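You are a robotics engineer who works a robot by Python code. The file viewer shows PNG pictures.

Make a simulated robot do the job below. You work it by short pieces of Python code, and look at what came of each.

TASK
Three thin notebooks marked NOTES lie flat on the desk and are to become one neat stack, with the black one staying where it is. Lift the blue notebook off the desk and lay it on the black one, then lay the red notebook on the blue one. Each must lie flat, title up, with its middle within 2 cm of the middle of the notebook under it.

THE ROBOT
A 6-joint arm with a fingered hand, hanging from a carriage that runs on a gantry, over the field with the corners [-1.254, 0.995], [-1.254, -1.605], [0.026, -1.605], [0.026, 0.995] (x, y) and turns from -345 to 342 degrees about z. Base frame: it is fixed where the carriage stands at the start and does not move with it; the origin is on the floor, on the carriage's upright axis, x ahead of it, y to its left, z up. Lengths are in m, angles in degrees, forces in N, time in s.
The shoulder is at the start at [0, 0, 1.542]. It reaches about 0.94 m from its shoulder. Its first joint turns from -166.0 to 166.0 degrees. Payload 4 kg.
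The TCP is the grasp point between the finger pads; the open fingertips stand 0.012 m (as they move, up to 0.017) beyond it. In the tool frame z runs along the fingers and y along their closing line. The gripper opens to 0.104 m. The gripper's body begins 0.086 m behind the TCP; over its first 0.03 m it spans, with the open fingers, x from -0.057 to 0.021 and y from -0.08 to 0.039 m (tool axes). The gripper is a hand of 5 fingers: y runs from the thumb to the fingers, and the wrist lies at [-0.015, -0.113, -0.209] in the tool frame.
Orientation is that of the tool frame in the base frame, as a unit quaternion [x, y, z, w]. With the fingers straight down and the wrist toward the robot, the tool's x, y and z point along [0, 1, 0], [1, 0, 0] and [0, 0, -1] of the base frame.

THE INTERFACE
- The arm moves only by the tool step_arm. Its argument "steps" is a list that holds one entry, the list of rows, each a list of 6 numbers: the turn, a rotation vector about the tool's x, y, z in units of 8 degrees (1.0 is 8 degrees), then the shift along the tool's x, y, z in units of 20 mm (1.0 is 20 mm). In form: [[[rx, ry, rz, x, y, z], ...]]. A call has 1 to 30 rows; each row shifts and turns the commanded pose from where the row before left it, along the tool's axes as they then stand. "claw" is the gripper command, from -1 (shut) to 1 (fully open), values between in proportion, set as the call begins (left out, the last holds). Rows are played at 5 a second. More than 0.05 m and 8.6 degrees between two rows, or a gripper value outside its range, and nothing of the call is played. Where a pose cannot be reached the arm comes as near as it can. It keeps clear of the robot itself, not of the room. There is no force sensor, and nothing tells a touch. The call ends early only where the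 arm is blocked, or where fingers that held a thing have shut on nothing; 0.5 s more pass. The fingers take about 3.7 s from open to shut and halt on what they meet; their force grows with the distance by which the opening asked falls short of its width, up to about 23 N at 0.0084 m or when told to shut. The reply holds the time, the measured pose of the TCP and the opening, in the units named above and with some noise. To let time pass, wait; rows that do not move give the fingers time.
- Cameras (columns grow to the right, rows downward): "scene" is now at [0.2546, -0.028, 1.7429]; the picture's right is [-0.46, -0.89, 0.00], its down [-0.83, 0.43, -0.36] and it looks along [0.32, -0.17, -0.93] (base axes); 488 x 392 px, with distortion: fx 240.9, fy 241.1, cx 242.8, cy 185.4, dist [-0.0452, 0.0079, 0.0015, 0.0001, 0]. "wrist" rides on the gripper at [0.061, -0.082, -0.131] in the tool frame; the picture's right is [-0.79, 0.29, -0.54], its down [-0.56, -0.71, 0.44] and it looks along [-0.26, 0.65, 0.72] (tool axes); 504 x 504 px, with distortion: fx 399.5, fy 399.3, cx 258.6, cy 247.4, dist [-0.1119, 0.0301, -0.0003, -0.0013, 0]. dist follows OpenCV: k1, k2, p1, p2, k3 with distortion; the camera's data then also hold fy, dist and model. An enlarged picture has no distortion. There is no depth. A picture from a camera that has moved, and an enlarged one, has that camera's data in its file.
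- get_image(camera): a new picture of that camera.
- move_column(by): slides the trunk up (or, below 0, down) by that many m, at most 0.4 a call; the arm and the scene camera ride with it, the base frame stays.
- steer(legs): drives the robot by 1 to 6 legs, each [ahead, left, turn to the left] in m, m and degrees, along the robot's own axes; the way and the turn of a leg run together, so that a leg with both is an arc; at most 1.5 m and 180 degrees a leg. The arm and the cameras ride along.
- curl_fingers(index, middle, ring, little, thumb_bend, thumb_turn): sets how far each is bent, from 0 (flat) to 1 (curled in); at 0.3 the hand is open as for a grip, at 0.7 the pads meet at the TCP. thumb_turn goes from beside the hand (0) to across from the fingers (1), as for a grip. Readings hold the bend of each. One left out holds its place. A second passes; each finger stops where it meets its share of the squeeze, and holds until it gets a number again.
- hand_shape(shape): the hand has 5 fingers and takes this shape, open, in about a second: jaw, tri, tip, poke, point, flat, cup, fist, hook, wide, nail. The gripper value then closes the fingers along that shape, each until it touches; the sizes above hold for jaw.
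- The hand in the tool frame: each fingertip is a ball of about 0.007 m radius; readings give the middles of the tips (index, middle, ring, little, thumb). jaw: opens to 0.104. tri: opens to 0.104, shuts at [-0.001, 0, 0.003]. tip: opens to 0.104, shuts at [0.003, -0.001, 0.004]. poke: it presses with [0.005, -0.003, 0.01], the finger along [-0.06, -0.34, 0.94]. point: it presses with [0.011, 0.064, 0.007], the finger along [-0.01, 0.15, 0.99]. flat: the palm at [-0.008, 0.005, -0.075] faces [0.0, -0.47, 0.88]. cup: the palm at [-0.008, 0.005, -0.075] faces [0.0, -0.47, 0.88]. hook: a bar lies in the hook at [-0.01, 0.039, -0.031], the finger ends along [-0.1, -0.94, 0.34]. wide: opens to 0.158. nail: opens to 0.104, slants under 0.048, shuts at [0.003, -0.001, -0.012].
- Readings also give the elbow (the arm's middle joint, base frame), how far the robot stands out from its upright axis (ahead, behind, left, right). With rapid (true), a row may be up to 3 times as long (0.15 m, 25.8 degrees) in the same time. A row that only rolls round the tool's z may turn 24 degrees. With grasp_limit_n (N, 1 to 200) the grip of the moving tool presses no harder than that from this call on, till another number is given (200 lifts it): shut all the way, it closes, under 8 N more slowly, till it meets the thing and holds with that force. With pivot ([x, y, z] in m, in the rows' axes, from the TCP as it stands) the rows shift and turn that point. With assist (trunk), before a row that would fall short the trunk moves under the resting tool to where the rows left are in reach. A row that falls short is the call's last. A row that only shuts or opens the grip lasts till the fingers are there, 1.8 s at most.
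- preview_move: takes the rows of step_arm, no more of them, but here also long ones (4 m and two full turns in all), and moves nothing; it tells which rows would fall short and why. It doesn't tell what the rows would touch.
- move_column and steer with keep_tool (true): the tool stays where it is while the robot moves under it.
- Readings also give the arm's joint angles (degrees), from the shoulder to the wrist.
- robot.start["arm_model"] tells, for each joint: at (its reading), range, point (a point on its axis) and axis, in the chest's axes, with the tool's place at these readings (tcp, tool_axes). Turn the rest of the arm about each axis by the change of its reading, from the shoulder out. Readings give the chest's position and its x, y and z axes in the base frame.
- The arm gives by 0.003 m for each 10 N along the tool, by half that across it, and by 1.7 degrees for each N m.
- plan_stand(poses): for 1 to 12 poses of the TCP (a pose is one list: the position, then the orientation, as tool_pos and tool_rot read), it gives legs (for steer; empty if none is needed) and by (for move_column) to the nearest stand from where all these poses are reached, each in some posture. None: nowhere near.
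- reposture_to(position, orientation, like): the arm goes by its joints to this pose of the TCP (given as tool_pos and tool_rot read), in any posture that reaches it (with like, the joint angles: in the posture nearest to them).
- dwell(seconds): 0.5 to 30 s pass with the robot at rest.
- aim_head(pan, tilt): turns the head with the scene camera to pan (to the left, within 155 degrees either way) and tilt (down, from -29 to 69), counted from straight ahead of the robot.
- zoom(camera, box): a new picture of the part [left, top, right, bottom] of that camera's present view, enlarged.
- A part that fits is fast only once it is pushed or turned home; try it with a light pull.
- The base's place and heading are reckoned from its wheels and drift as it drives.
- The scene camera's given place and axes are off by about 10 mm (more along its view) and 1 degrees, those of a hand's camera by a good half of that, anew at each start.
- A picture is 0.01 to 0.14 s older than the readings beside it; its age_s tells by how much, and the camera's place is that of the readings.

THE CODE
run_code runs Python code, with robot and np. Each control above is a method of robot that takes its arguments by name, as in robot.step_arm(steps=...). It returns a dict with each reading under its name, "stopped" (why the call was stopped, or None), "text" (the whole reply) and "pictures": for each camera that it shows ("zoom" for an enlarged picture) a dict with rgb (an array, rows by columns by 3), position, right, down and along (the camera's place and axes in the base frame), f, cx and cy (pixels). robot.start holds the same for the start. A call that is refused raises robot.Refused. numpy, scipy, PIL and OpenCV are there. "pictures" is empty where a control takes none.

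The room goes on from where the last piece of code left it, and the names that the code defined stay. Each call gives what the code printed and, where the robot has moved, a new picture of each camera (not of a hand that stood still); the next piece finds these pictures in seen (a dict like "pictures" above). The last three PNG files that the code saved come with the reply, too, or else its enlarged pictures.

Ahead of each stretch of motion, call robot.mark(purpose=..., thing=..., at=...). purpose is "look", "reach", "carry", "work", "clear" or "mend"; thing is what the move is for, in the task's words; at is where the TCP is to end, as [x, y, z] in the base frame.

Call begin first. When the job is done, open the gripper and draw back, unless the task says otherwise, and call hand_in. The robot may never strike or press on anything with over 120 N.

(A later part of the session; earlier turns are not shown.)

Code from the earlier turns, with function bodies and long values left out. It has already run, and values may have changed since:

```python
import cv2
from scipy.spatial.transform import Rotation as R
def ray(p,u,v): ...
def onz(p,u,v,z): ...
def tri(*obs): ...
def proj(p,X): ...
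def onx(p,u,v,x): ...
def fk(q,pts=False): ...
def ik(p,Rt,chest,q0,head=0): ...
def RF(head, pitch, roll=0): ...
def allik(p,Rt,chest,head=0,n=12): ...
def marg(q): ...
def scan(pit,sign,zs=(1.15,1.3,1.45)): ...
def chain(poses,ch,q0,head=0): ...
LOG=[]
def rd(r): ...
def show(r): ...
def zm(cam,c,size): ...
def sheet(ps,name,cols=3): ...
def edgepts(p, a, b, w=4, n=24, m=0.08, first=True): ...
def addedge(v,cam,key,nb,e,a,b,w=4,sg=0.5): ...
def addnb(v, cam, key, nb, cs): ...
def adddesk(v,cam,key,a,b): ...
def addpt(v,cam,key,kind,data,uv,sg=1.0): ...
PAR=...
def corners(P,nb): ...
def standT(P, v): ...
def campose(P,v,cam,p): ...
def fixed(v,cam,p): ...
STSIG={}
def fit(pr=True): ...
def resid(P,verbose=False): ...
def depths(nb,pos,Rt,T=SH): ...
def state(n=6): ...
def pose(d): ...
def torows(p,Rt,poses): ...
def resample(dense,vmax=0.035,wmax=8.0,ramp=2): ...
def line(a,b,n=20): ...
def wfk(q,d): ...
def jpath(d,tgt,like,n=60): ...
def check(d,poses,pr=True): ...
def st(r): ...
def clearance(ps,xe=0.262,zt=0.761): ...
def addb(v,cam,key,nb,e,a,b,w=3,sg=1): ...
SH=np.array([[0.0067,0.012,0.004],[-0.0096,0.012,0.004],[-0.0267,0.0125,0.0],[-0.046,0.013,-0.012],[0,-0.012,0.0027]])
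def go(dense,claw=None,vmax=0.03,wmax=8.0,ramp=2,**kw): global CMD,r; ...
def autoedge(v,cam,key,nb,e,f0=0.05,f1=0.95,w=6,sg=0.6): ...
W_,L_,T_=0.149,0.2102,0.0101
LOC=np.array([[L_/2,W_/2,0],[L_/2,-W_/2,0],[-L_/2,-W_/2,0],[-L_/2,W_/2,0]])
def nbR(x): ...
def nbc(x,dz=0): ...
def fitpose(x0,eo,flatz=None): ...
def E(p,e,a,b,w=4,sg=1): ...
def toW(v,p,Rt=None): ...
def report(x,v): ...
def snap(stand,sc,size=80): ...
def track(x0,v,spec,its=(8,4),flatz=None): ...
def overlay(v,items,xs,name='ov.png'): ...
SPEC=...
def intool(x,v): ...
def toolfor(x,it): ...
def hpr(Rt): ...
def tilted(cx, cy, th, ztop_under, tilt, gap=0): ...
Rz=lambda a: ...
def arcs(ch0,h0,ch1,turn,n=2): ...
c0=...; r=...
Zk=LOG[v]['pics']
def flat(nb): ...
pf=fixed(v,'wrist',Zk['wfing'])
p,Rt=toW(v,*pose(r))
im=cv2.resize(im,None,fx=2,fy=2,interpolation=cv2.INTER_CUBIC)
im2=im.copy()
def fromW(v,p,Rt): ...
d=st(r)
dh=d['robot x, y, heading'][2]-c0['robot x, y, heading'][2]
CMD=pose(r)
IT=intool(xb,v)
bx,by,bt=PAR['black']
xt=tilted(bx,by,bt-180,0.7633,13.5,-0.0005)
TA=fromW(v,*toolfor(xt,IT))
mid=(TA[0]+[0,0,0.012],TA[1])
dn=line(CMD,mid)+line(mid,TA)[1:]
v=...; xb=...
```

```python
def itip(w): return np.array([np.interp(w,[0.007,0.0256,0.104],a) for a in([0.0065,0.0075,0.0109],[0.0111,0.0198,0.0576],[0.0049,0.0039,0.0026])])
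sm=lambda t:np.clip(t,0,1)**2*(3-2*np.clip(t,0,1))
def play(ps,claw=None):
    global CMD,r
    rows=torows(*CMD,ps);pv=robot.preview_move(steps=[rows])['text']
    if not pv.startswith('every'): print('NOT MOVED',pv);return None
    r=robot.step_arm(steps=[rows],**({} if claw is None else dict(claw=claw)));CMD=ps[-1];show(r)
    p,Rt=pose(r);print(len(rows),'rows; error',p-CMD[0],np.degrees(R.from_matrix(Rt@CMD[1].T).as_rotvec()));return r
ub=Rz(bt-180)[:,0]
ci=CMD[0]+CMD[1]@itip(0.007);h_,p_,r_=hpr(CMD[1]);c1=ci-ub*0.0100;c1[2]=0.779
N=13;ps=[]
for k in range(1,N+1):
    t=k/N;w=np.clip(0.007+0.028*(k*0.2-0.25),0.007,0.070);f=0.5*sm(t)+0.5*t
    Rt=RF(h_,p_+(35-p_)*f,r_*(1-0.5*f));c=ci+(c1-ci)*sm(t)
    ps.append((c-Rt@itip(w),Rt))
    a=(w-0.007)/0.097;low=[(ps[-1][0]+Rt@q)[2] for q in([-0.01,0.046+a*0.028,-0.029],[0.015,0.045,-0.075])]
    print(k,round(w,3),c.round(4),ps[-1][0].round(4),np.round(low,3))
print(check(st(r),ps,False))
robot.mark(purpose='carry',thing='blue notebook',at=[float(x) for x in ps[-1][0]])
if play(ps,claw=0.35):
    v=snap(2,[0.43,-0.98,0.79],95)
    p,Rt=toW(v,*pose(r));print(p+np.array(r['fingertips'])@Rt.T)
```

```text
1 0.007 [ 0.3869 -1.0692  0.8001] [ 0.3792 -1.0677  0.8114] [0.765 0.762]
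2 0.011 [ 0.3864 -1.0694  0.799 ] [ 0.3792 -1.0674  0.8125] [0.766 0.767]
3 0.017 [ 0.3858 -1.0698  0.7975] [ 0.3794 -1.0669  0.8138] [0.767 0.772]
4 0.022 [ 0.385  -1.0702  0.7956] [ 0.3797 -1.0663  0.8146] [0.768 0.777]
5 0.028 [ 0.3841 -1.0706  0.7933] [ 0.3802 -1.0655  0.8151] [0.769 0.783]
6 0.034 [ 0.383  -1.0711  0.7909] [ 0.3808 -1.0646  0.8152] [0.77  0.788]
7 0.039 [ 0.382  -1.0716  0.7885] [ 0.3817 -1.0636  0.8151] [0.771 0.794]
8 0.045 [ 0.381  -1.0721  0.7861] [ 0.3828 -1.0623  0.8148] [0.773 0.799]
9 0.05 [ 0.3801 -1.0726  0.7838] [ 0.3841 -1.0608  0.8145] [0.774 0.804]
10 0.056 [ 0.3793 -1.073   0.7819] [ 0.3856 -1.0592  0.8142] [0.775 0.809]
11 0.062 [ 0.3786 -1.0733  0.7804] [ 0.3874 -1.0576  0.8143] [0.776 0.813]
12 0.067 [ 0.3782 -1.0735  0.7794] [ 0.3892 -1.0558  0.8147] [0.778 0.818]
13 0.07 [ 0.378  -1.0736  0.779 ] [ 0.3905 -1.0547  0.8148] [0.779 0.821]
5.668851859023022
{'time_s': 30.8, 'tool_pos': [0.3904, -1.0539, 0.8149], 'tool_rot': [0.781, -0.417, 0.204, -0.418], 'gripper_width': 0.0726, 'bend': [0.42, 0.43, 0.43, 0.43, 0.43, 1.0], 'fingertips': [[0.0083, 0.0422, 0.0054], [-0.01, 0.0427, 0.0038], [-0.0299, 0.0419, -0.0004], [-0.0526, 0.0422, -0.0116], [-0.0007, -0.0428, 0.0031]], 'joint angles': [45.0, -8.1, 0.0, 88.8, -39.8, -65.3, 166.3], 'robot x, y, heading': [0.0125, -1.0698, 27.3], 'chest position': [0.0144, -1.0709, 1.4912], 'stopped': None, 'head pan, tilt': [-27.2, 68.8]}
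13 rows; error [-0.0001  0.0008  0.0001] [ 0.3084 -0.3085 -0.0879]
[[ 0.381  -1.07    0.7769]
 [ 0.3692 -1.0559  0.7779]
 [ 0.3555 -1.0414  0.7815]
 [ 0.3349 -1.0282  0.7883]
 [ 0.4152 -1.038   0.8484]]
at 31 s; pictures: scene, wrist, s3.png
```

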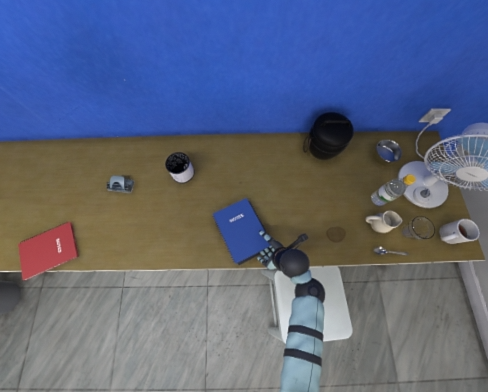

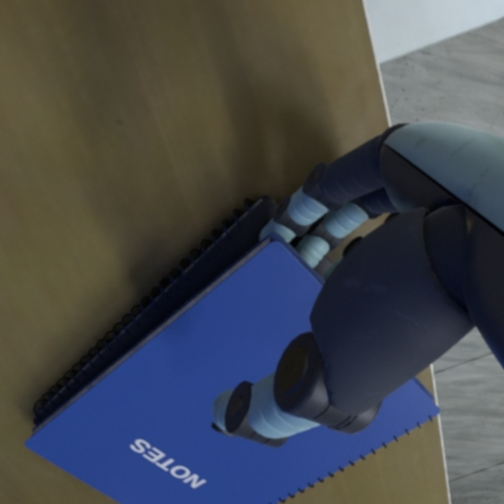

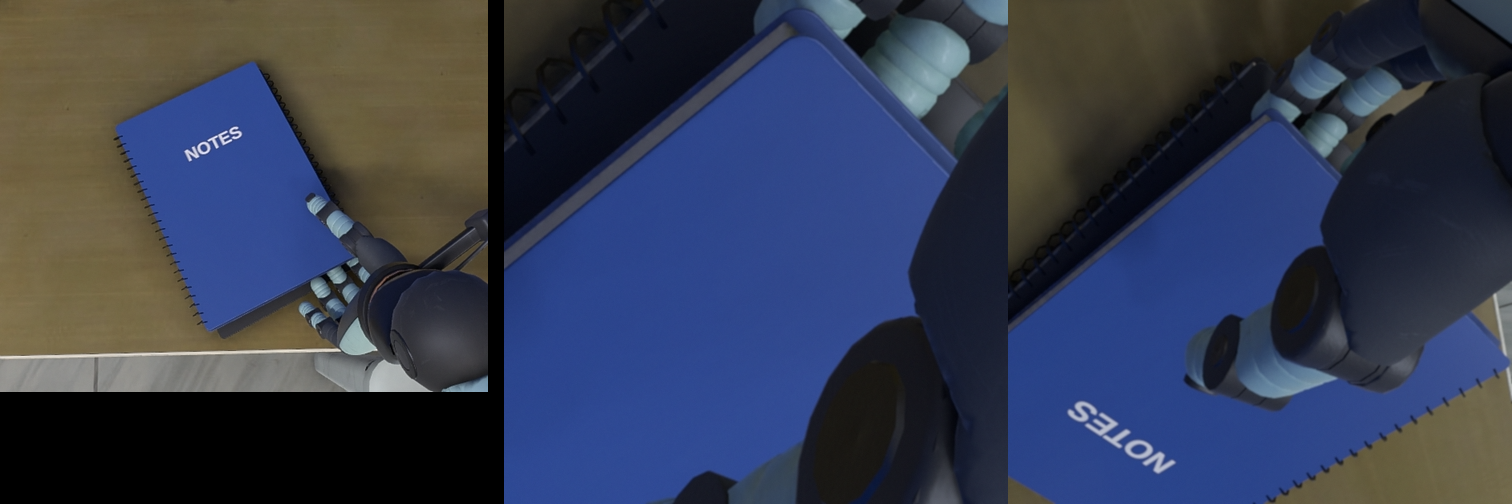

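```python
Zk=LOG[v]['pics'];ps_,pw=fixed(v,'scene',Zk['nb']),fixed(v,'wrist',Zk['wnb'])
eo=[E(ps_,0,(115,126),(254,60)),E(ps_,1,(254,60),(328,195)),E(ps_,2,(340,265),(210,331)),E(ps_,3,(210,331),(115,126)),E(pw,1,(0,331),(258,123)),E(pw,2,(275,125),(325,180)),E(pw,3,(500,357),(270,500))]
xb=fitpose([0.44,-0.97,0.785,26,7,0],eo);report(xb,v)
print('offset along, left',(nbc(xb,-T_)-nbc(np.r_[bx,by,0.7633,bt-180,0,0]))@Rz(bt-180))
```

```text
resid [-0.4  1.  -0.8  0.9 -3.1 -1.8 -0.5  0.  -0.1 -0.1  0.2  0.9  0.7 -0.9]
pose [ 0.4425 -0.9672  0.7871 25.5275  7.9102 -0.7506]
underside corners [[ 0.503  -0.8559  0.7616]
 [ 0.5675 -0.9902  0.7636]
 [ 0.3796 -1.08    0.7925]
 [ 0.3152 -0.9456  0.7906]]
tips from BR corner (up page, left, above top)
 [[ 0.0076  0.0086 -0.0247]
 [ 0.003   0.0263 -0.0241]
 [-0.0036  0.0454 -0.0211]
 [-0.0173  0.066  -0.0158]
 [ 0.042   0.0217  0.0525]]
nb in tool [-0.0414 -0.0269  0.0903] up [ 0.1624 -0.4457  0.8803] left [-0.9865 -0.0547  0.1543]
offset along, left [[ 0.0082  0.0034 -0.0017]
 [ 0.0066  0.0034  0.0003]
 [ 0.0086  0.0061  0.0292]
 [ 0.0102  0.0061  0.0273]]
at 31 s; pictures: none, as the robot has not moved
```

```python
lb=Rz(bt-180)[:,1];ti=np.array(r['fingertips'][0])
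ci=CMD[0]+CMD[1]@ti;h_,p_,r_=hpr(CMD[1]);print(ci)
back=[.0015,.004,.007,.010,.013,.016,.020,.027,.036,.042]
right=[.001,.0025,.004,.005,.0055,.006,.006,.006,.006,.006]
dz=[0,-.0005,-.001,-.0015,-.002,-.002,-.002,0,.005,.009]
pit=[35,36,37.5,39,41,43,44,45,45,45]
ps=[]
for b,rt,z,pt_ in zip(back,right,dz,pit):
    Rt=RF(h_,pt_,r_);ps.append((ci-ub*b-lb*rt+[0,0,z]-Rt@ti,Rt))
print(check(st(r),ps,False))
robot.mark(purpose='clear',thing='blue notebook',at=[float(x) for x in ps[-1][0]])
if play(ps):
    v=snap(2,[0.43,-0.98,0.78],85)
    Zk=LOG[v]['pics'];Zk['wnb']=zm('wrist',(220,330),440)
    sheet([Zk['nb'],Zk['wnb']],'s4.png')
```

```text
[ 0.3784 -1.0719  0.7769]
5.442132659397203
{'time_s': 33.1, 'tool_pos': [0.3604, -1.0744, 0.8202], 'tool_rot': [0.814, -0.433, 0.17, -0.347], 'gripper_width': 0.0704, 'bend': [0.43, 0.43, 0.43, 0.43, 0.43, 0.99], 'fingertips': [[0.0092, 0.0409, 0.004], [-0.01, 0.0427, 0.0038], [-0.0299, 0.0419, -0.0004], [-0.0526, 0.0422, -0.0116], [-0.0007, -0.0428, 0.0031]], 'joint angles': [44.1, -8.9, 0.0, 93.5, -37.6, -78.0, 166.0], 'robot x, y, heading': [0.0125, -1.0698, 27.3], 'chest position': [0.0144, -1.0708, 1.4912], 'stopped': None, 'head pan, tilt': [-27.2, 68.8]}
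10 rows; error [-0.0002  0.0006  0.0004] [ 0.2268 -0.4242  0.0265]
at 33 s; pictures: scene, wrist, s3.png, s4.png
```

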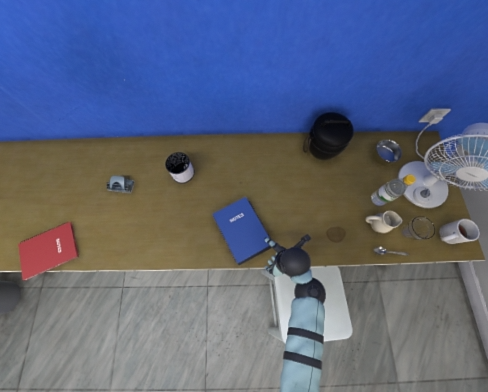

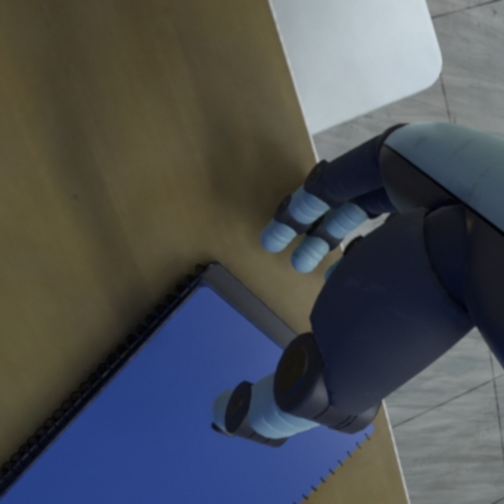

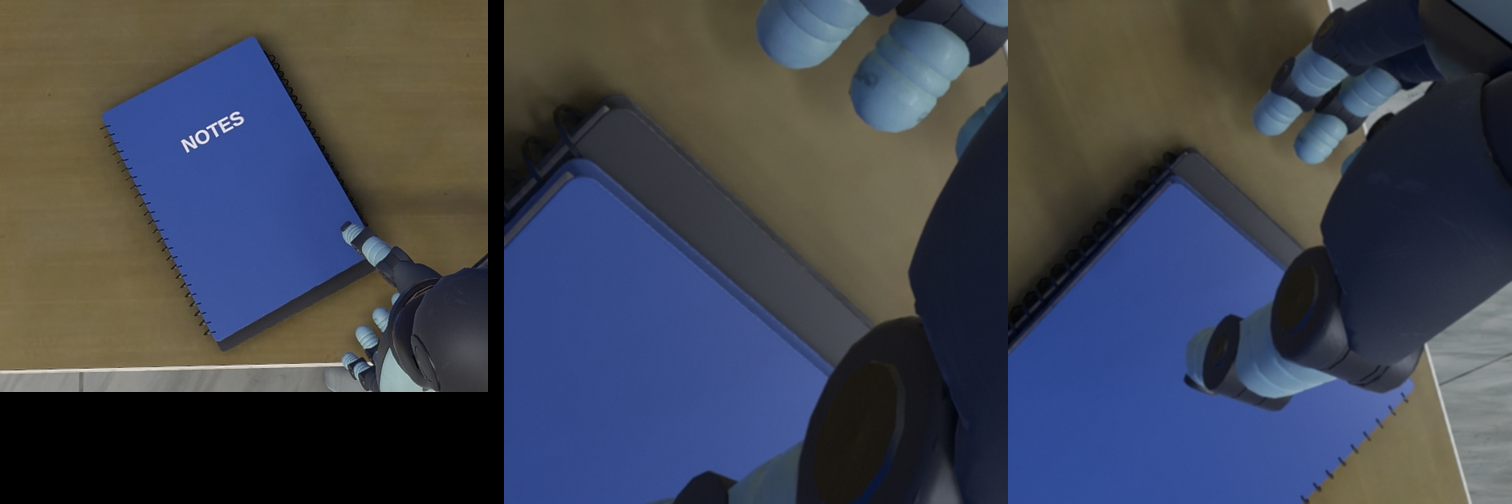

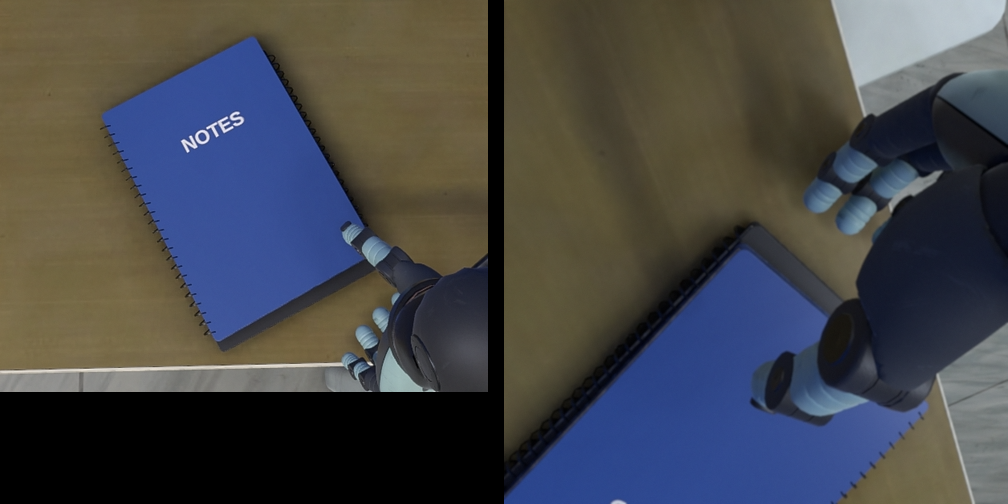

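```python
SP2=[('scene','nb',0,.03,.97),('scene','nb',1,.03,.8),('scene','nb',2,.2,.97),('scene','nb',3,.03,.97),('wrist','wnb',1,.3,.95),('wrist','wnb',2,.04,.3)]
xblue=track([0.442,-0.971,0.7735,26,0,0],v,SP2,its=(5,3));print('free',xblue)
xblue=track(xblue,v,SP2[:4],its=(3,),flatz=0.7735);print('flat',xblue)
xk=track(flat('black'),v,[('scene','nb',0,.2,.97),('scene','nb',0,.3,.9),('scene','nb',0,.4,.8)],its=(3,),flatz=0.7633);print('black near edge shift',(xk[:3]-flat('black')[:3])@ub)
print('blue-black along,left',(xblue[:3]-[bx,by,0])@Rz(bt-180),xblue[3]-(bt-180))
overlay(v,[('scene','nb'),('wrist','wnb')],[xblue,flat('black')])
for h,pos in[(0,[0.281,-0.166,0.758]),(10,[0.279,-0.168,0.758]),(-10,[0.280,-0.167,0.758]),(-20,[0.278,-0.168,0.758]),(20,[0.279,-0.170,0.758])]:
    print(h);depths('red',np.array(pos),RF(h,-6),SH)
print(corners(PAR,'red'))
```

```text
resid [ 0.  -0.5  0.6 -0.7  1.   0.1  0.2 -0.2 -0.5  0.6 -1.  -0.1]
resid [-0.  -0.1  0.3 -0.3  0.4  0.1  0.1 -0.  -0.1  0.2 -0.4 -0.3]
free [ 0.4429 -0.9696  0.7782 27.2158 -0.592  -0.2776]
resid [-0.8 -0.6 -0.1 -0.  -0.6 -0.6 -0.3 -0.2  0.  -0.  -0. ]
flat [ 0.4442 -0.9699  0.7735 27.4034 -0.0001 -0.    ]
resid [ 0.   0.   0.   0.  -0.1 -0.   0.   0.  -0. ]
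black near edge shift 0.00045992863028073913
blue-black along,left [0.0101 0.0017 0.7735] 1.1411970787590953
0
   i [ 0.2862 -0.1727  0.7465] in from right edge 0.0108 bottom edge 0.0306  to desk 0.0119
   m [ 0.2862 -0.1564  0.7465] in from right edge 0.0174 bottom edge 0.0157  to desk 0.0118
   r [ 0.2823 -0.1393  0.7456] in from right edge 0.0208 bottom edge -0.0015  to desk 0.0157
   l [ 0.2704 -0.12    0.7438] in from right edge 0.0179 bottom edge -0.0240  to desk 0.0275
   t [ 0.2824 -0.166   0.7702] in from right edge 0.0100 bottom edge 0.0229  to desk 0.0156
10
   i [ 0.2853 -0.1737  0.7465] in from right edge 0.0095 bottom edge 0.0311  to desk 0.0128
   m [ 0.2825 -0.1576  0.7465] in from right edge 0.0135 bottom edge 0.0153  to desk 0.0156
   r [ 0.2757 -0.1415  0.7456] in from right edge 0.0139 bottom edge -0.0022  to desk 0.0224
   l [ 0.2606 -0.1245  0.7438] in from right edge 0.0071 bottom edge -0.0239  to desk 0.0374
   t [ 0.2804 -0.1678  0.7702] in from right edge 0.0075 bottom edge 0.0237  to desk 0.0177
-10
   i [ 0.284  -0.1745  0.7465] in from right edge 0.0080 bottom edge 0.0313  to desk 0.0141
   m [ 0.2868 -0.1585  0.7465] in from right edge 0.0171 bottom edge 0.0178  to desk 0.0112
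   r [ 0.2859 -0.1409  0.7456] in from right edge 0.0235 bottom edge 0.0015  to desk 0.0121
   l [ 0.2776 -0.1199  0.7438] in from right edge 0.0245 bottom edge -0.0212  to desk 0.0204
   t [ 0.2814 -0.1672  0.7702] in from right edge 0.0086 bottom edge 0.0236  to desk 0.0167
-20
   i [ 0.2806 -0.1761  0.7465] in from right edge 0.0042 bottom edge 0.0314  to desk 0.0175
   m [ 0.2862 -0.1608  0.7465] in from right edge 0.0156 bottom edge 0.0197  to desk 0.0119
   r [ 0.2884 -0.1434  0.7456] in from right edge 0.0247 bottom edge 0.0047  to desk 0.0097
   l [ 0.2838 -0.1212  0.7438] in from right edge 0.0296 bottom edge -0.0175  to desk 0.0142
   t [ 0.2793 -0.1685  0.7702] in from right edge 0.0062 bottom edge 0.0239  to desk 0.0187
20
   i [ 0.2862 -0.1745  0.7465] in from right edge 0.0100 bottom edge 0.0322  to desk 0.0119
   m [ 0.2806 -0.1592  0.7465] in from right edge 0.0112 bottom edge 0.0160  to desk 0.0174
   r [ 0.2711 -0.1445  0.7456] in from right edge 0.0085 bottom edge -0.0014  to desk 0.0269
   l [ 0.2533 -0.1304  0.7438] in from right edge -0.0020 bottom edge -0.0215  to desk 0.0447
   t [ 0.2803 -0.1695  0.7702] in from right edge 0.0067 bottom edge 0.0253  to desk 0.0177
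[[ 0.4859 -0.2801  0.7633]
 [ 0.3499 -0.341   0.7633]
 [ 0.2639 -0.1492  0.7633]
 [ 0.3999 -0.0882  0.7633]]
at 33 s; pictures: ov.png
```

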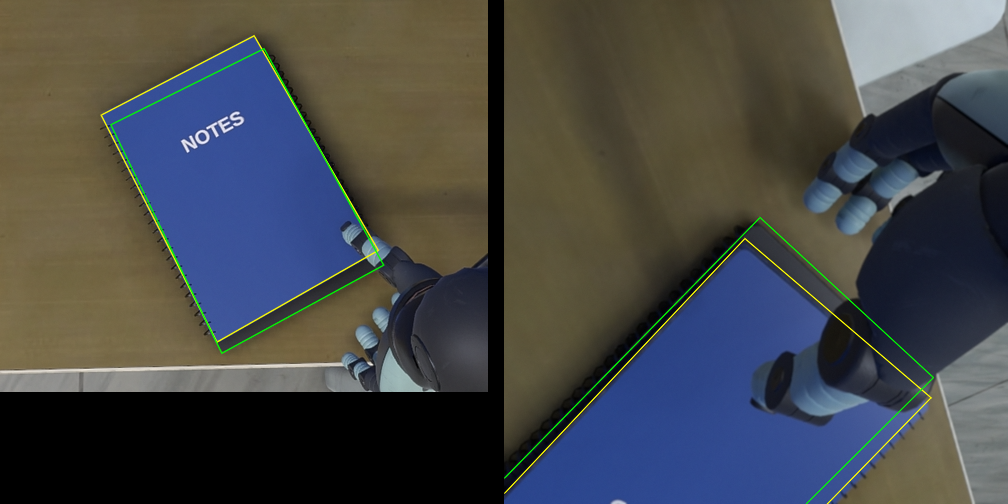

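```python
pp=[([0.385,-1.07,0.865],RF(93,-3,-15)),([0.385,-1.07,0.822],RF(93,0,-20)),([0.385,-1.065,0.826],RF(98,18,-12)),([0.385,-1.055,0.826],RF(103,35,-5)),([0.39,-1.08,0.83],RF(105,50,-3))]
pk=[([0.225,-0.162,0.758],RF(0,-6,-5)),([0.281,-0.162,0.758],RF(0,-6,-5)),([0.281,-0.162,0.86],RF(0,-6,-10))]
for z in(1.49,1.46,1.43):
    for y in(-1.2,-1.27,-1.34,-1.41,-1.48):
        o=chain(pp,(0.01,y,z),[-10,15,0,40,-55,-20,125]);print((0.01,y,z),[round(m) for m,q in o],o[1][1].round(0),o[3][1].round(0))
    for x,y in((-0.077,-0.024),(-0.06,0.04),(-0.06,0.12),(-0.06,0.18)):
        o=chain(pk,(x,y,z),[80,0,0,35,-55,-10,120]);print('  pick',(x,y,z),[round(m) for m,q in o],o[1][1].round(0))
```

```text
(0.01, -1.2, 1.49) [3, -1, 12, 17, 31] [ 26.  28.   0.   6. -66. -29.  89.] [  6.  10.   0.  68. -67. -70. 133.]
(0.01, -1.27, 1.49) [8, 18, 19, 25, 31] [ 14.  18.   0.  27. -66. -26. 105.] [ -6.  11.   0.  68. -59. -68. 136.]
(0.01, -1.34, 1.49) [16, 24, 27, 34, 33] [  2.  16.   0.  33. -60. -19. 112.] [-17.  14.   0.  65. -49. -66. 138.]
(0.01, -1.41, 1.49) [25, 29, 36, 34, 36] [-11.  18.   0.  31. -51. -13. 117.] [-27.  19.   0.  58. -40. -63. 138.]
(0.01, -1.48, 1.49) [34, 11, 37, 35, 41] [-23.  29.   0.  13. -43.  -1. 117.] [-35.  27.   0.  45. -30. -58. 137.]
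  pick (-0.077, -0.024, 1.49) [26, 37, 24] [ 57.  -2.   0.  39. -44.   6. 134.]
  pick (-0.06, 0.04, 1.49) [-1, -1, 29] [ 72.  12.   0.  14. -53.   3. 117.]
  pick (-0.06, 0.12, 1.49) [-1, -1, 25] [ 76.  18.   0.  13. -52.  -3. 119.]
  pick (-0.06, 0.18, 1.49) [-1, -1, 24] [ 77.  22.   0.  12. -51.  -6. 121.]
(0.01, -1.2, 1.46) [-1, 6, 3, 2, 4] [ 27.  17.   0.  35. -78. -35. 109.] [  7.  12.   0.  72. -82. -72. 148.]
(0.01, -1.27, 1.46) [2, 12, 11, 11, 18] [ 15.  13.   0.  45. -72. -30. 117.] [ -5.  12.   0.  72. -73. -71. 150.]
(0.01, -1.34, 1.46) [11, 20, 21, 23, 29] [  2.  11.   0.  49. -64. -25. 122.] [-15.  14.   0.  69. -61. -69. 149.]
(0.01, -1.41, 1.46) [22, 30, 31, 25, 30] [-11.  12.   0.  48. -54. -20. 126.] [-26.  19.   0.  63. -50. -67. 147.]
(0.01, -1.48, 1.46) [31, 39, 31, 28, 34] [-23.  17.   0.  42. -45. -14. 129.] [-34.  25.   0.  53. -38. -64. 144.]
  pick (-0.077, -0.024, 1.46) [24, 31, 20] [ 57.  -9.   0.  56. -44.  -1. 141.]
  pick (-0.06, 0.04, 1.46) [19, 30, 24] [ 73.  -1.   0.  45. -54.  -8. 131.]
  pick (-0.06, 0.12, 1.46) [9, -1, 22] [ 78.  19.   0.  12. -56.  -4. 119.]
  pick (-0.06, 0.18, 1.46) [-1, -1, 21] [ 79.  23.   0.  12. -54.  -7. 121.]
(0.01, -1.2, 1.43) [-1, -1, -1, -1, -1] [ 27.  14.   0.  47. -84. -37. 120.] [  6.  12.   0.  75. -84. -72. 151.]
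(0.01, -1.27, 1.43) [-1, 7, 3, -1, -1] [ 15.  10.   0.  56. -77. -33. 126.] [ -4.  14.   0.  75. -84. -71. 162.]
(0.01, -1.34, 1.43) [7, 16, 13, 8, -1] [  2.   8.   0.  60. -68. -28. 130.] [-14.  16.   0.  72. -76. -71. 164.]
(0.01, -1.41, 1.43) [18, 27, 24, 13, 10] [-10.   9.   0.  59. -57. -24. 133.] [-24.  20.   0.  68. -62. -71. 159.]
(0.01, -1.48, 1.43) [24, 36, 24, 19, 29] [-22.  13.   0.  55. -47. -20. 136.] [-33.  25.   0.  59. -47. -68. 153.]
  pick (-0.077, -0.024, 1.43) [22, 26, 16] [ 57. -14.   0.  67. -44.  -6. 146.]
  pick (-0.06, 0.04, 1.43) [16, 28, 19] [ 73.  -6.   0.  59. -56. -13. 139.]
  pick (-0.06, 0.12, 1.43) [17, 25, 19] [ 78.   7.   0.  43. -59. -14. 134.]
  pick (-0.06, 0.18, 1.43) [8, -1, 18] [ 80.  25.   0.  12. -57.  -8. 122.]
at 33 s; pictures: none, as the robot has not moved
```

```python
vblue=v
c0=st(r);ch0=c0['chest position'];h0=c0['robot x, y, heading'][2]
legs=arcs(ch0,h0,np.array([-0.075,-0.04,ch0[2]]),-45,1);print(legs)
robot.mark(purpose='reach',thing='red notebook',at=[0.281,-0.162,0.758])
r=robot.steer(legs=legs);show(r)
if r['stopped'] is None and r['tool_pos'][0]<0.22:
    r=robot.hand_shape(shape='tri');show(r)
STSIG['st3']=np.array([.01,.01,.6])
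v=snap(3,[0.37,-0.215,0.76],80)
Zk=LOG[v]['pics'];Zk['stack']=zm('scene',proj(fixed(v,'scene',Zk['scene']),[0.44,-0.97,0.77])[0],66)
sheet([Zk['nb'],Zk['stack']],'s3.png')
```

```text
[[-0.0033, 1.0617, -45.0]]
{'time_s': 38.7, 'tool_pos': [0.1625, -0.263, 0.8201], 'tool_rot': [-0.591, 0.708, -0.288, 0.257], 'gripper_width': 0.0704, 'bend': [0.43, 0.43, 0.43, 0.43, 0.43, 0.99], 'fingertips': [[0.0092, 0.0409, 0.004], [-0.01, 0.0427, 0.0038], [-0.0299, 0.0419, -0.0004], [-0.0526, 0.0422, -0.0116], [-0.0007, -0.0428, 0.0031]], 'joint angles': [44.0, -8.9, 0.0, 93.5, -37.5, -78.0, 166.0], 'robot x, y, heading': [-0.0803, -0.0151, -17.6], 'chest position': [-0.0819, -0.0168, 1.4921], 'stopped': None, 'head pan, tilt': [-27.2, 68.8]}
{'time_s': 39.6, 'tool_pos': [0.1625, -0.2625, 0.82], 'tool_rot': [-0.591, 0.708, -0.288, 0.257], 'gripper_width': 0.0968, 'bend': [0.32, 0.3, 0.93, 0.93, 0.34, 0.97], 'fingertips': [[0.0113, 0.0548, 0.004], [-0.01, 0.059, 0.0035], [-0.0259, -0.0077, -0.0522], [-0.0425, -0.0114, -0.0568], [-0.0004, -0.0585, 0.0025]], 'joint angles': [44.0, -8.9, 0.0, 93.5, -37.6, -78.0, 166.1], 'robot x, y, heading': [-0.0802, -0.015, -17.6], 'chest position': [-0.0818, -0.0165, 1.4921], 'stopped': None, 'head pan, tilt': [-27.2, 68.8]}
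at 41 s; pictures: scene, wrist, s3.png
```

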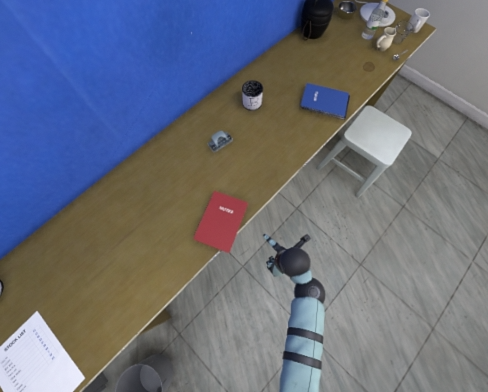

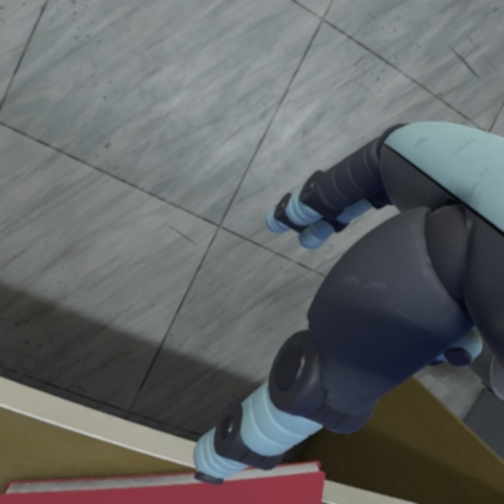

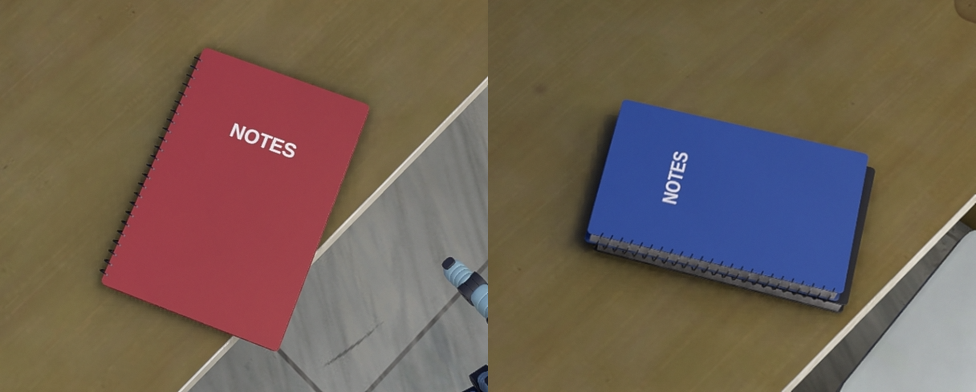

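```python
addnb(v,'scene','nb','red',[(204,47),(370,104),(277,350),(101,281)])
print(adddesk(v,'scene','nb',(487,77),(320,249)),adddesk(v,'scene','stack',(487,193),(295,388)))
fit()
Gr=np.array([0.2808,-0.1622,0.7578]);RGr=RF(0,-6,-5)
SH3=np.array([[0.007,0.012,0.004],[-0.0096,0.012,0.004],[-0.026,-0.008,-0.052],[-0.0425,-0.011,-0.057],[0,-0.012,0.0027]])
depths('red',Gr,RGr,SH3)
CMD=pose(r);d=st(r)
pre=fromW(v,Gr-[0.052,0,0],RGr)
dn=line(CMD,pre);print(check(d,resample(dn,0.025,7)))
robot.mark(purpose='reach',thing='red notebook',at=[float(x) for x in Gr])
if go(dn,claw=-0.48,vmax=0.02,wmax=5):
    v=snap(3,[0.34,-0.2,0.76],80)
```

```text
10 nb [0.08, 0.15, 0.12, 0.08]
0.08 0.07
  big 2 wrist desk None [-2.9]
  big 2 wrist desk None [-3.2]
  big 2 wrist tip 1 [ -1.8 -13.7]
  big 2 scene tip 4 [0.4 5.5]
cost 34.63128986387145 268
scene [-0.0012 -0.0036  0.0031  0.2121  0.113   1.2496] +- [0.0013 0.0022 0.002  0.128  0.0793 0.1217]
wrist [-0.0015  0.0053 -0.0077 -0.146  -0.702  -0.4436] +- [0.0007 0.0006 0.0013 0.0761 0.1065 0.1026]
dims [0.1491 0.2102 0.7531 0.0102] +- [0.0004 0.0005 0.0008 0.0001]
desk [ 0.2977 -0.0022] +- [0.001  0.0022]
blue [  0.3878   0.1936 -18.55  ] +- [0.0013 0.0013 0.131 ]
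red [  0.3749  -0.2146 -65.8648] +- [0.001  0.0008 0.1382]
black [  0.4358  -0.976  206.256 ] +- [0.0019 0.0018 0.1755]
st1 [-0.0002 -0.0007  0.0461] +- [0.0013 0.0013 0.0801]
st2 [0.0023 0.0006 0.0246] +- [0.0026 0.0027 0.1113]
st3 [ 0.0011 -0.0008 -0.0313] +- [0.002  0.002  0.1143]
   i [ 0.286  -0.1702  0.7469] in from right edge 0.0116 bottom edge 0.0282  to desk 0.0121
   m [ 0.2861 -0.1537  0.7455] in from right edge 0.0185 bottom edge 0.0132  to desk 0.0119
   r [ 0.2285 -0.1356  0.758 ] in from right edge -0.0267 bottom edge -0.0269  to desk 0.0695
   l [ 0.2234 -0.1189  0.7591] in from right edge -0.0246 bottom edge -0.0442  to desk 0.0746
   t [ 0.2822 -0.1612  0.77  ] in from right edge 0.0119 bottom edge 0.0184  to desk 0.0158
[ 0.166 -0.258  0.817] z [ 0.73 -0.1  -0.67] 8 [ 45. -10.   0.  93. -37. -75. 164.]
[ 0.172 -0.248  0.811] z [ 0.79 -0.1  -0.61] 10 [ 46. -12.   0.  92. -38. -68. 162.]
[ 0.18  -0.236  0.804] z [ 0.85 -0.1  -0.52] 14 [ 48. -14.   0.  90. -38. -59. 158.]
[ 0.187 -0.224  0.796] z [ 0.9  -0.09 -0.43] 18 [ 50. -15.   0.  87. -40. -50. 154.]
[ 0.195 -0.212  0.789] z [ 0.94 -0.08 -0.33] 22 [ 52. -16.   0.  82. -42. -42. 150.]
[ 0.203 -0.2    0.781] z [ 0.97 -0.06 -0.23] 27 [ 55. -16.   0.  76. -44. -33. 145.]
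[ 0.211 -0.188  0.774] z [ 0.99 -0.05 -0.12] 33 [ 57. -14.   0.  68. -48. -24. 139.]
[ 0.218 -0.176  0.767] z [ 1.   -0.03 -0.02] 33 [ 60. -11.   0.  57. -51. -16. 132.]
[ 0.225 -0.166  0.761] z [ 1.   -0.01  0.06] 29 [ 61.  -7.   0.  44. -55.  -9. 123.]
[ 0.228 -0.161  0.758] z [0.99 0.   0.1 ] 28 [ 62.  -3.   0.  33. -56.  -4. 118.]
7.579839212091628
{'time_s': 44.3, 'tool_pos': [0.2295, -0.1627, 0.7582], 'tool_rot': [0.494, -0.453, 0.55, -0.499], 'gripper_width': 0.0275, 'bend': [0.6, 0.59, 0.95, 0.96, 0.59, 1.0], 'fingertips': [[0.0071, 0.0196, 0.004], [-0.0101, 0.0209, 0.0031], [-0.0262, -0.0074, -0.056], [-0.0419, -0.0094, -0.0621], [0.0006, -0.0212, 0.0029]], 'joint angles': [61.2, -3.3, 0.0, 34.7, -55.9, -4.1, 118.4], 'robot x, y, heading': [-0.0802, -0.015, -17.6], 'chest position': [-0.0818, -0.0165, 1.4921], 'stopped': None, 'head pan, tilt': [-27.2, 68.8]}
13 rows; error [ 0.0017 -0.0015  0.0004] [-0.2607  0.1359 -0.3628]
at 44 s; pictures: scene, wrist, s3.png
```

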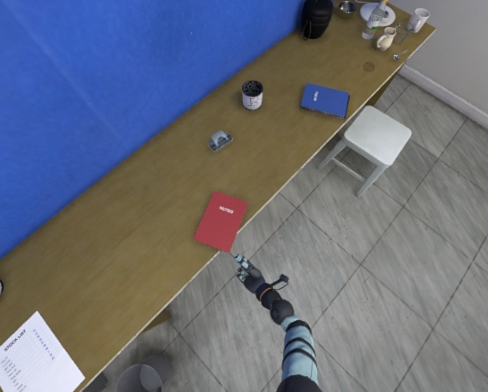

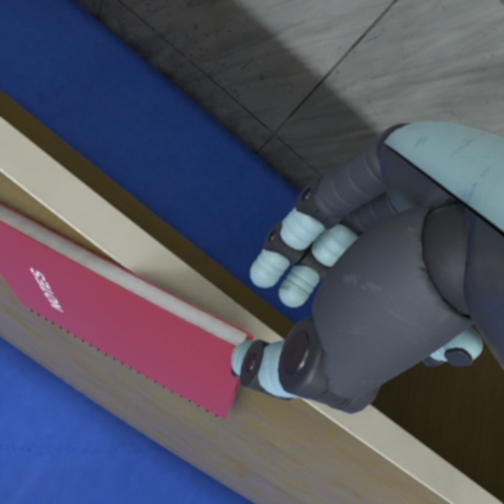

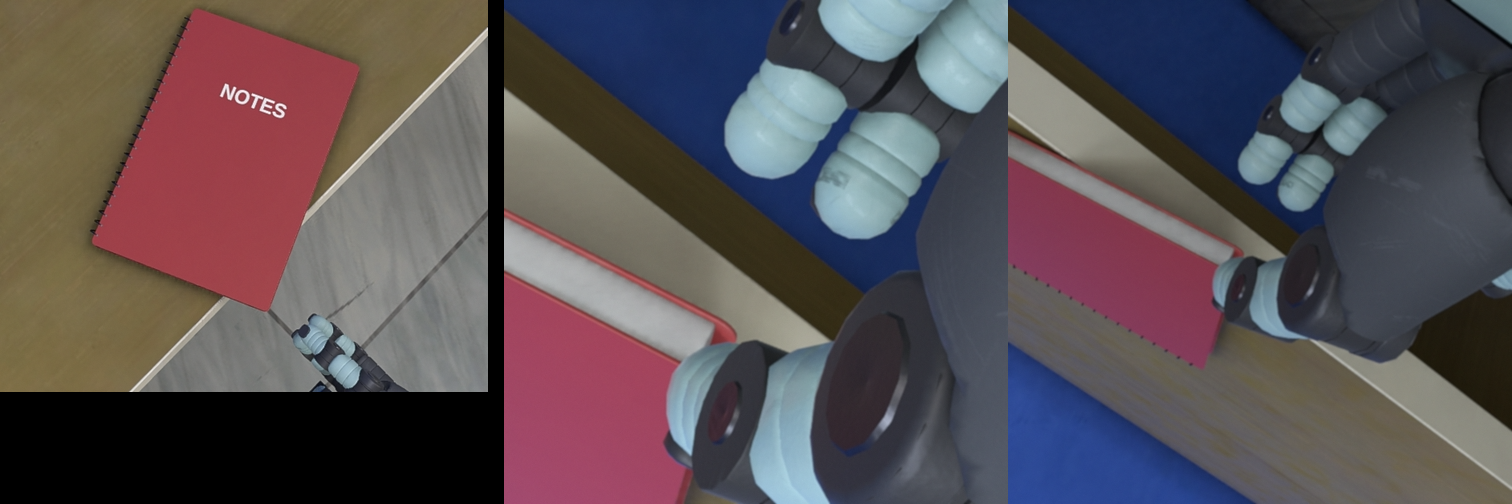

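```python
SP3=[('scene','nb',e,.03,.97) for e in range(4)]+[('wrist','wnb',1,.45,.95),('wrist','wnb',5,.55,.95),('wrist','wnb',2,.45,.95),('wrist','wnb',3,.03,.65)]
xr=track(flat('red'),v,SP3,its=(5,3));print(xr,flat('red'))
xr2=track(flat('red'),v,SP3[4:],its=(5,3));print('wrist only',xr2,nbc(xr2)[2],nbc(xr)[2],nbc(flat('red'))[2])
overlay(v,[('scene','nb'),('wrist','wnb'),('wrist','wtips')],[flat('red')],'ov2.png')
p,Rt=toW(v,*pose(r));print(proj(fixed(v,'scene',LOG[v]['pics']['nb']),p+np.array(r['fingertips'])@Rt.T))
```

```text
resid [ 0.6  0.7  0.2 -0.3 -0.6 -0.7 -0.2 -0.2  0.5 -0.5  0.4 -0.1  0.8  2.
  0.2 -0. ]
resid [ 0.7  0.6  0.2 -0.4 -0.6 -0.6 -0.2 -0.2  0.5 -0.6  0.4 -0.2  0.9  2.1
  0.2 -0. ]
[  0.3749  -0.2155   0.7642 -65.8965   0.2121   0.1191] [  0.3749  -0.2146   0.7633 -65.8648   0.       0.    ]
resid [ 0.2 -0.2  0.4 -0.4  0.  -0.  -0.   0. ]
resid [ 0.2 -0.2  0.5 -0.5  0.  -0.  -0.1  0.1]
wrist only [  0.3755  -0.2158   0.7643 -67.8456  -0.8026   0.1482] [ 0.2668 -0.1466  0.7626] [ 0.264  -0.1499  0.7645] [ 0.2639 -0.1492  0.7633]
[[314.897  318.5438]
 [300.1185 335.4626]
 [339.2322 411.7602]
 [330.1306 434.0144]
 [309.0089 328.3765]]
at 44 s; pictures: ov2.png
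```

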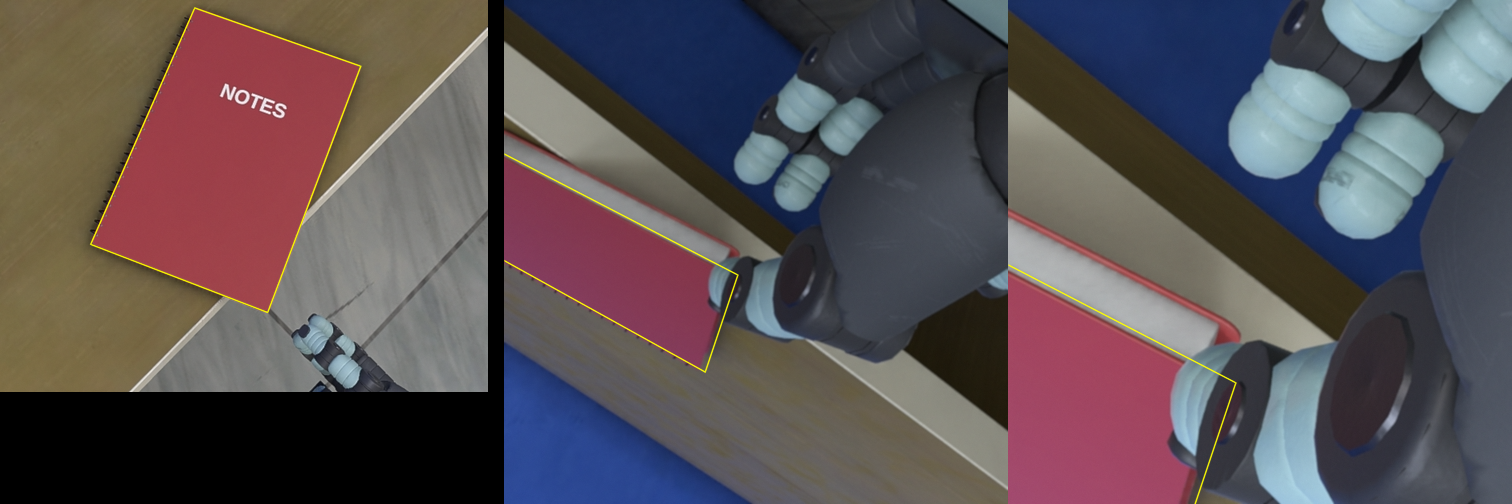

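View /workdir/runs/start0/ov2.png

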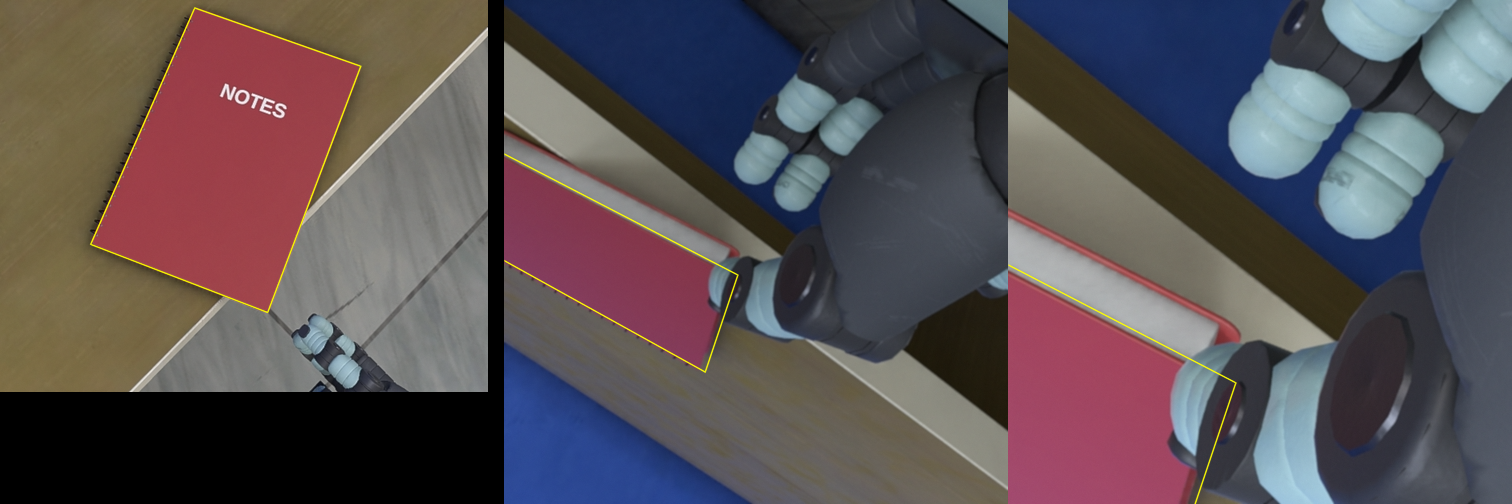

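```python
CMD=(CMD[0]+[0.001,-0.0008,-0.0006],CMD[1])
Gc=fromW(v,Gr,RGr);mid=(Gc[0]-[0.03,0,0],Gc[1])
robot.mark(purpose='reach',thing='red notebook',at=[float(x) for x in Gc[0]])
if go(line(CMD,mid)+line(mid,Gc)[1:],vmax=0.014):
    v=snap(3,[0.35,-0.205,0.76],80)
    xr=track(flat('red'),v,[('scene','nb',0,.03,.97),('scene','nb',1,.03,.75),('scene','nb',2,.1,.97),('scene','nb',3,.03,.97),('wrist','wnb',1,.5,.9),('wrist','wnb',5,.6,.8),('wrist','wnb',3,.03,.6)],its=(5,3));report(xr,v)
    p,Rt=toW(v,*pose(r));print((p+SH3@Rt.T-xr[:3])@nbR(xr)-LOC[2])
```

```text
{'time_s': 46.1, 'tool_pos': [0.2795, -0.1599, 0.7589], 'tool_rot': [0.494, -0.453, 0.548, -0.5], 'gripper_width': 0.0275, 'bend': [0.6, 0.59, 0.95, 0.96, 0.59, 1.0], 'fingertips': [[0.0071, 0.0196, 0.004], [-0.0101, 0.0209, 0.0031], [-0.0262, -0.0074, -0.056], [-0.0419, -0.0094, -0.0621], [0.0006, -0.0212, 0.0029]], 'joint angles': [39.6, -1.5, 0.0, 37.7, -43.4, 6.6, 133.7], 'robot x, y, heading': [-0.0802, -0.015, -17.6], 'chest position': [-0.0818, -0.0165, 1.4921], 'stopped': None, 'head pan, tilt': [-27.2, 68.8]}
6 rows; error [-0.0003  0.0013  0.0011] [-0.1007  0.1973 -0.1851]
resid [ 0.1  0.1 -0.1 -0.2  0.2  0.  -0.2 -0.2 -0.2 -0.5  1.   0.1  0.1  0. ]
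resid [ 0.1  0.  -0.1 -0.2  0.   0.1 -0.2 -0.2 -0.2 -0.6  1.1  0.1  0.1  0. ]
pose [  0.3749  -0.2145   0.7635 -65.9696  -0.1351   0.0174]
underside corners [[ 0.4857 -0.2802  0.7537]
 [ 0.3496 -0.3409  0.7536]
 [ 0.264  -0.1489  0.7531]
 [ 0.4001 -0.0882  0.7532]]
tips from BR corner (up page, left, above top)
 [[ 0.0281  0.0119 -0.0228]
 [ 0.0123  0.0183 -0.0256]
 [-0.0298 -0.0302 -0.0049]
 [-0.0467 -0.0293 -0.0049]
 [ 0.0169  0.0114  0.017 ]]
nb in tool [0.0527 0.0097 0.0945] up [0.905  0.1201 0.4081] left [-0.4166  0.0551  0.9074]
[[ 0.0271  0.0115 -0.0153]
 [ 0.0121  0.0184 -0.0167]
 [-0.028  -0.0267 -0.0039]
 [-0.0454 -0.0245 -0.0028]
 [ 0.0173  0.0119  0.0078]]
at 46 s; pictures: scene, wrist, s3.png
```

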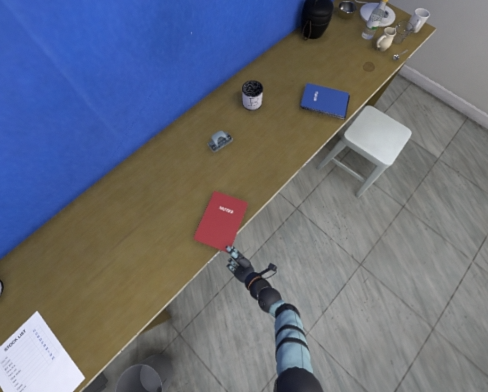

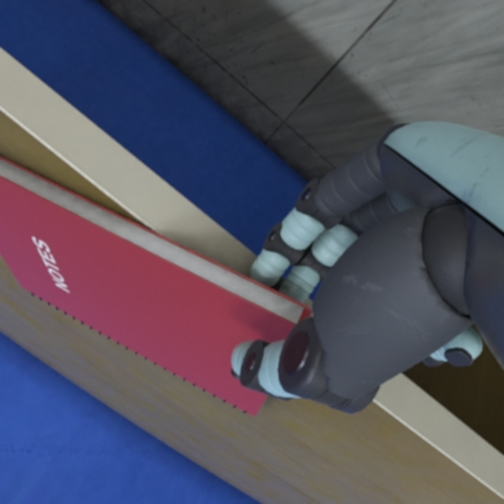

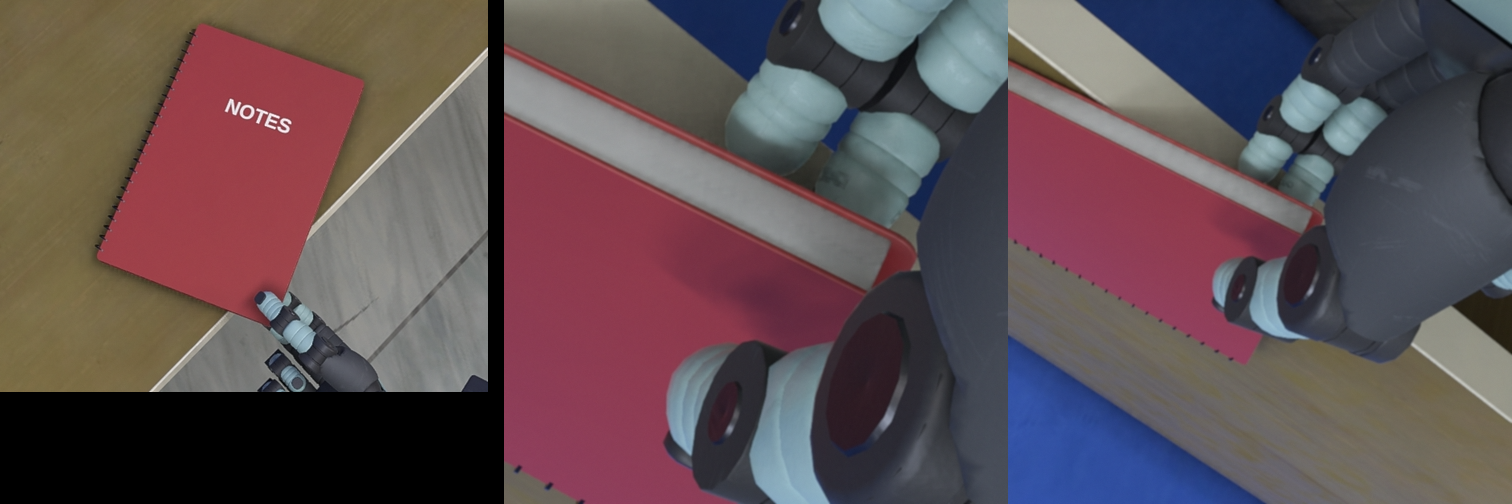

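```python
r=robot.step_arm(steps=[[[0,0,0,0,0,0]]],claw=-1);show(r)
if 0.005<r['gripper_width']<0.013:
    robot.mark(purpose='carry',thing='red notebook',at=[0.39,-1.07,0.82])
    go(line(CMD,(CMD[0]+[0,0,0.05],CMD[1])),vmax=0.009)
    v=snap(3,[0.36,-0.21,0.78],80)
```

```text
{'time_s': 48.7, 'tool_pos': [0.278, -0.1607, 0.7589], 'tool_rot': [0.494, -0.453, 0.549, -0.499], 'gripper_width': 0.01, 'bend': [0.65, 0.66, 1.0, 1.0, 0.68, 1.0], 'fingertips': [[0.007, 0.0143, 0.004], [-0.0105, 0.0135, 0.0032], [-0.0265, -0.0056, -0.0638], [-0.042, -0.008, -0.0689], [-0.001, -0.0095, 0.0018]], 'joint angles': [39.9, -1.7, 0.0, 38.0, -43.5, 6.3, 133.6], 'robot x, y, heading': [-0.0802, -0.015, -17.6], 'chest position': [-0.0817, -0.0165, 1.4921], 'stopped': None, 'head pan, tilt': [-27.2, 68.8]}
{'time_s': 51.5, 'tool_pos': [0.2791, -0.1599, 0.8079], 'tool_rot': [0.493, -0.452, 0.55, -0.5], 'gripper_width': 0.0101, 'bend': [0.64, 0.67, 1.0, 1.0, 0.68, 1.0], 'fingertips': [[0.0069, 0.0151, 0.0042], [-0.0097, 0.0121, 0.0037], [-0.0269, -0.0053, -0.0659], [-0.0429, -0.0079, -0.0708], [0.0009, -0.0094, 0.0034]], 'joint angles': [39.5, -11.4, 0.0, 62.7, -43.3, -4.4, 144.1], 'robot x, y, heading': [-0.0802, -0.015, -17.6], 'chest position': [-0.082, -0.0164, 1.4921], 'stopped': None, 'head pan, tilt': [-27.2, 68.8]}
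8 rows; error [-0.0007  0.0013  0.0001] [-0.2095 -0.0361 -0.2954]
at 52 s; pictures: scene, wrist, s3.png
```

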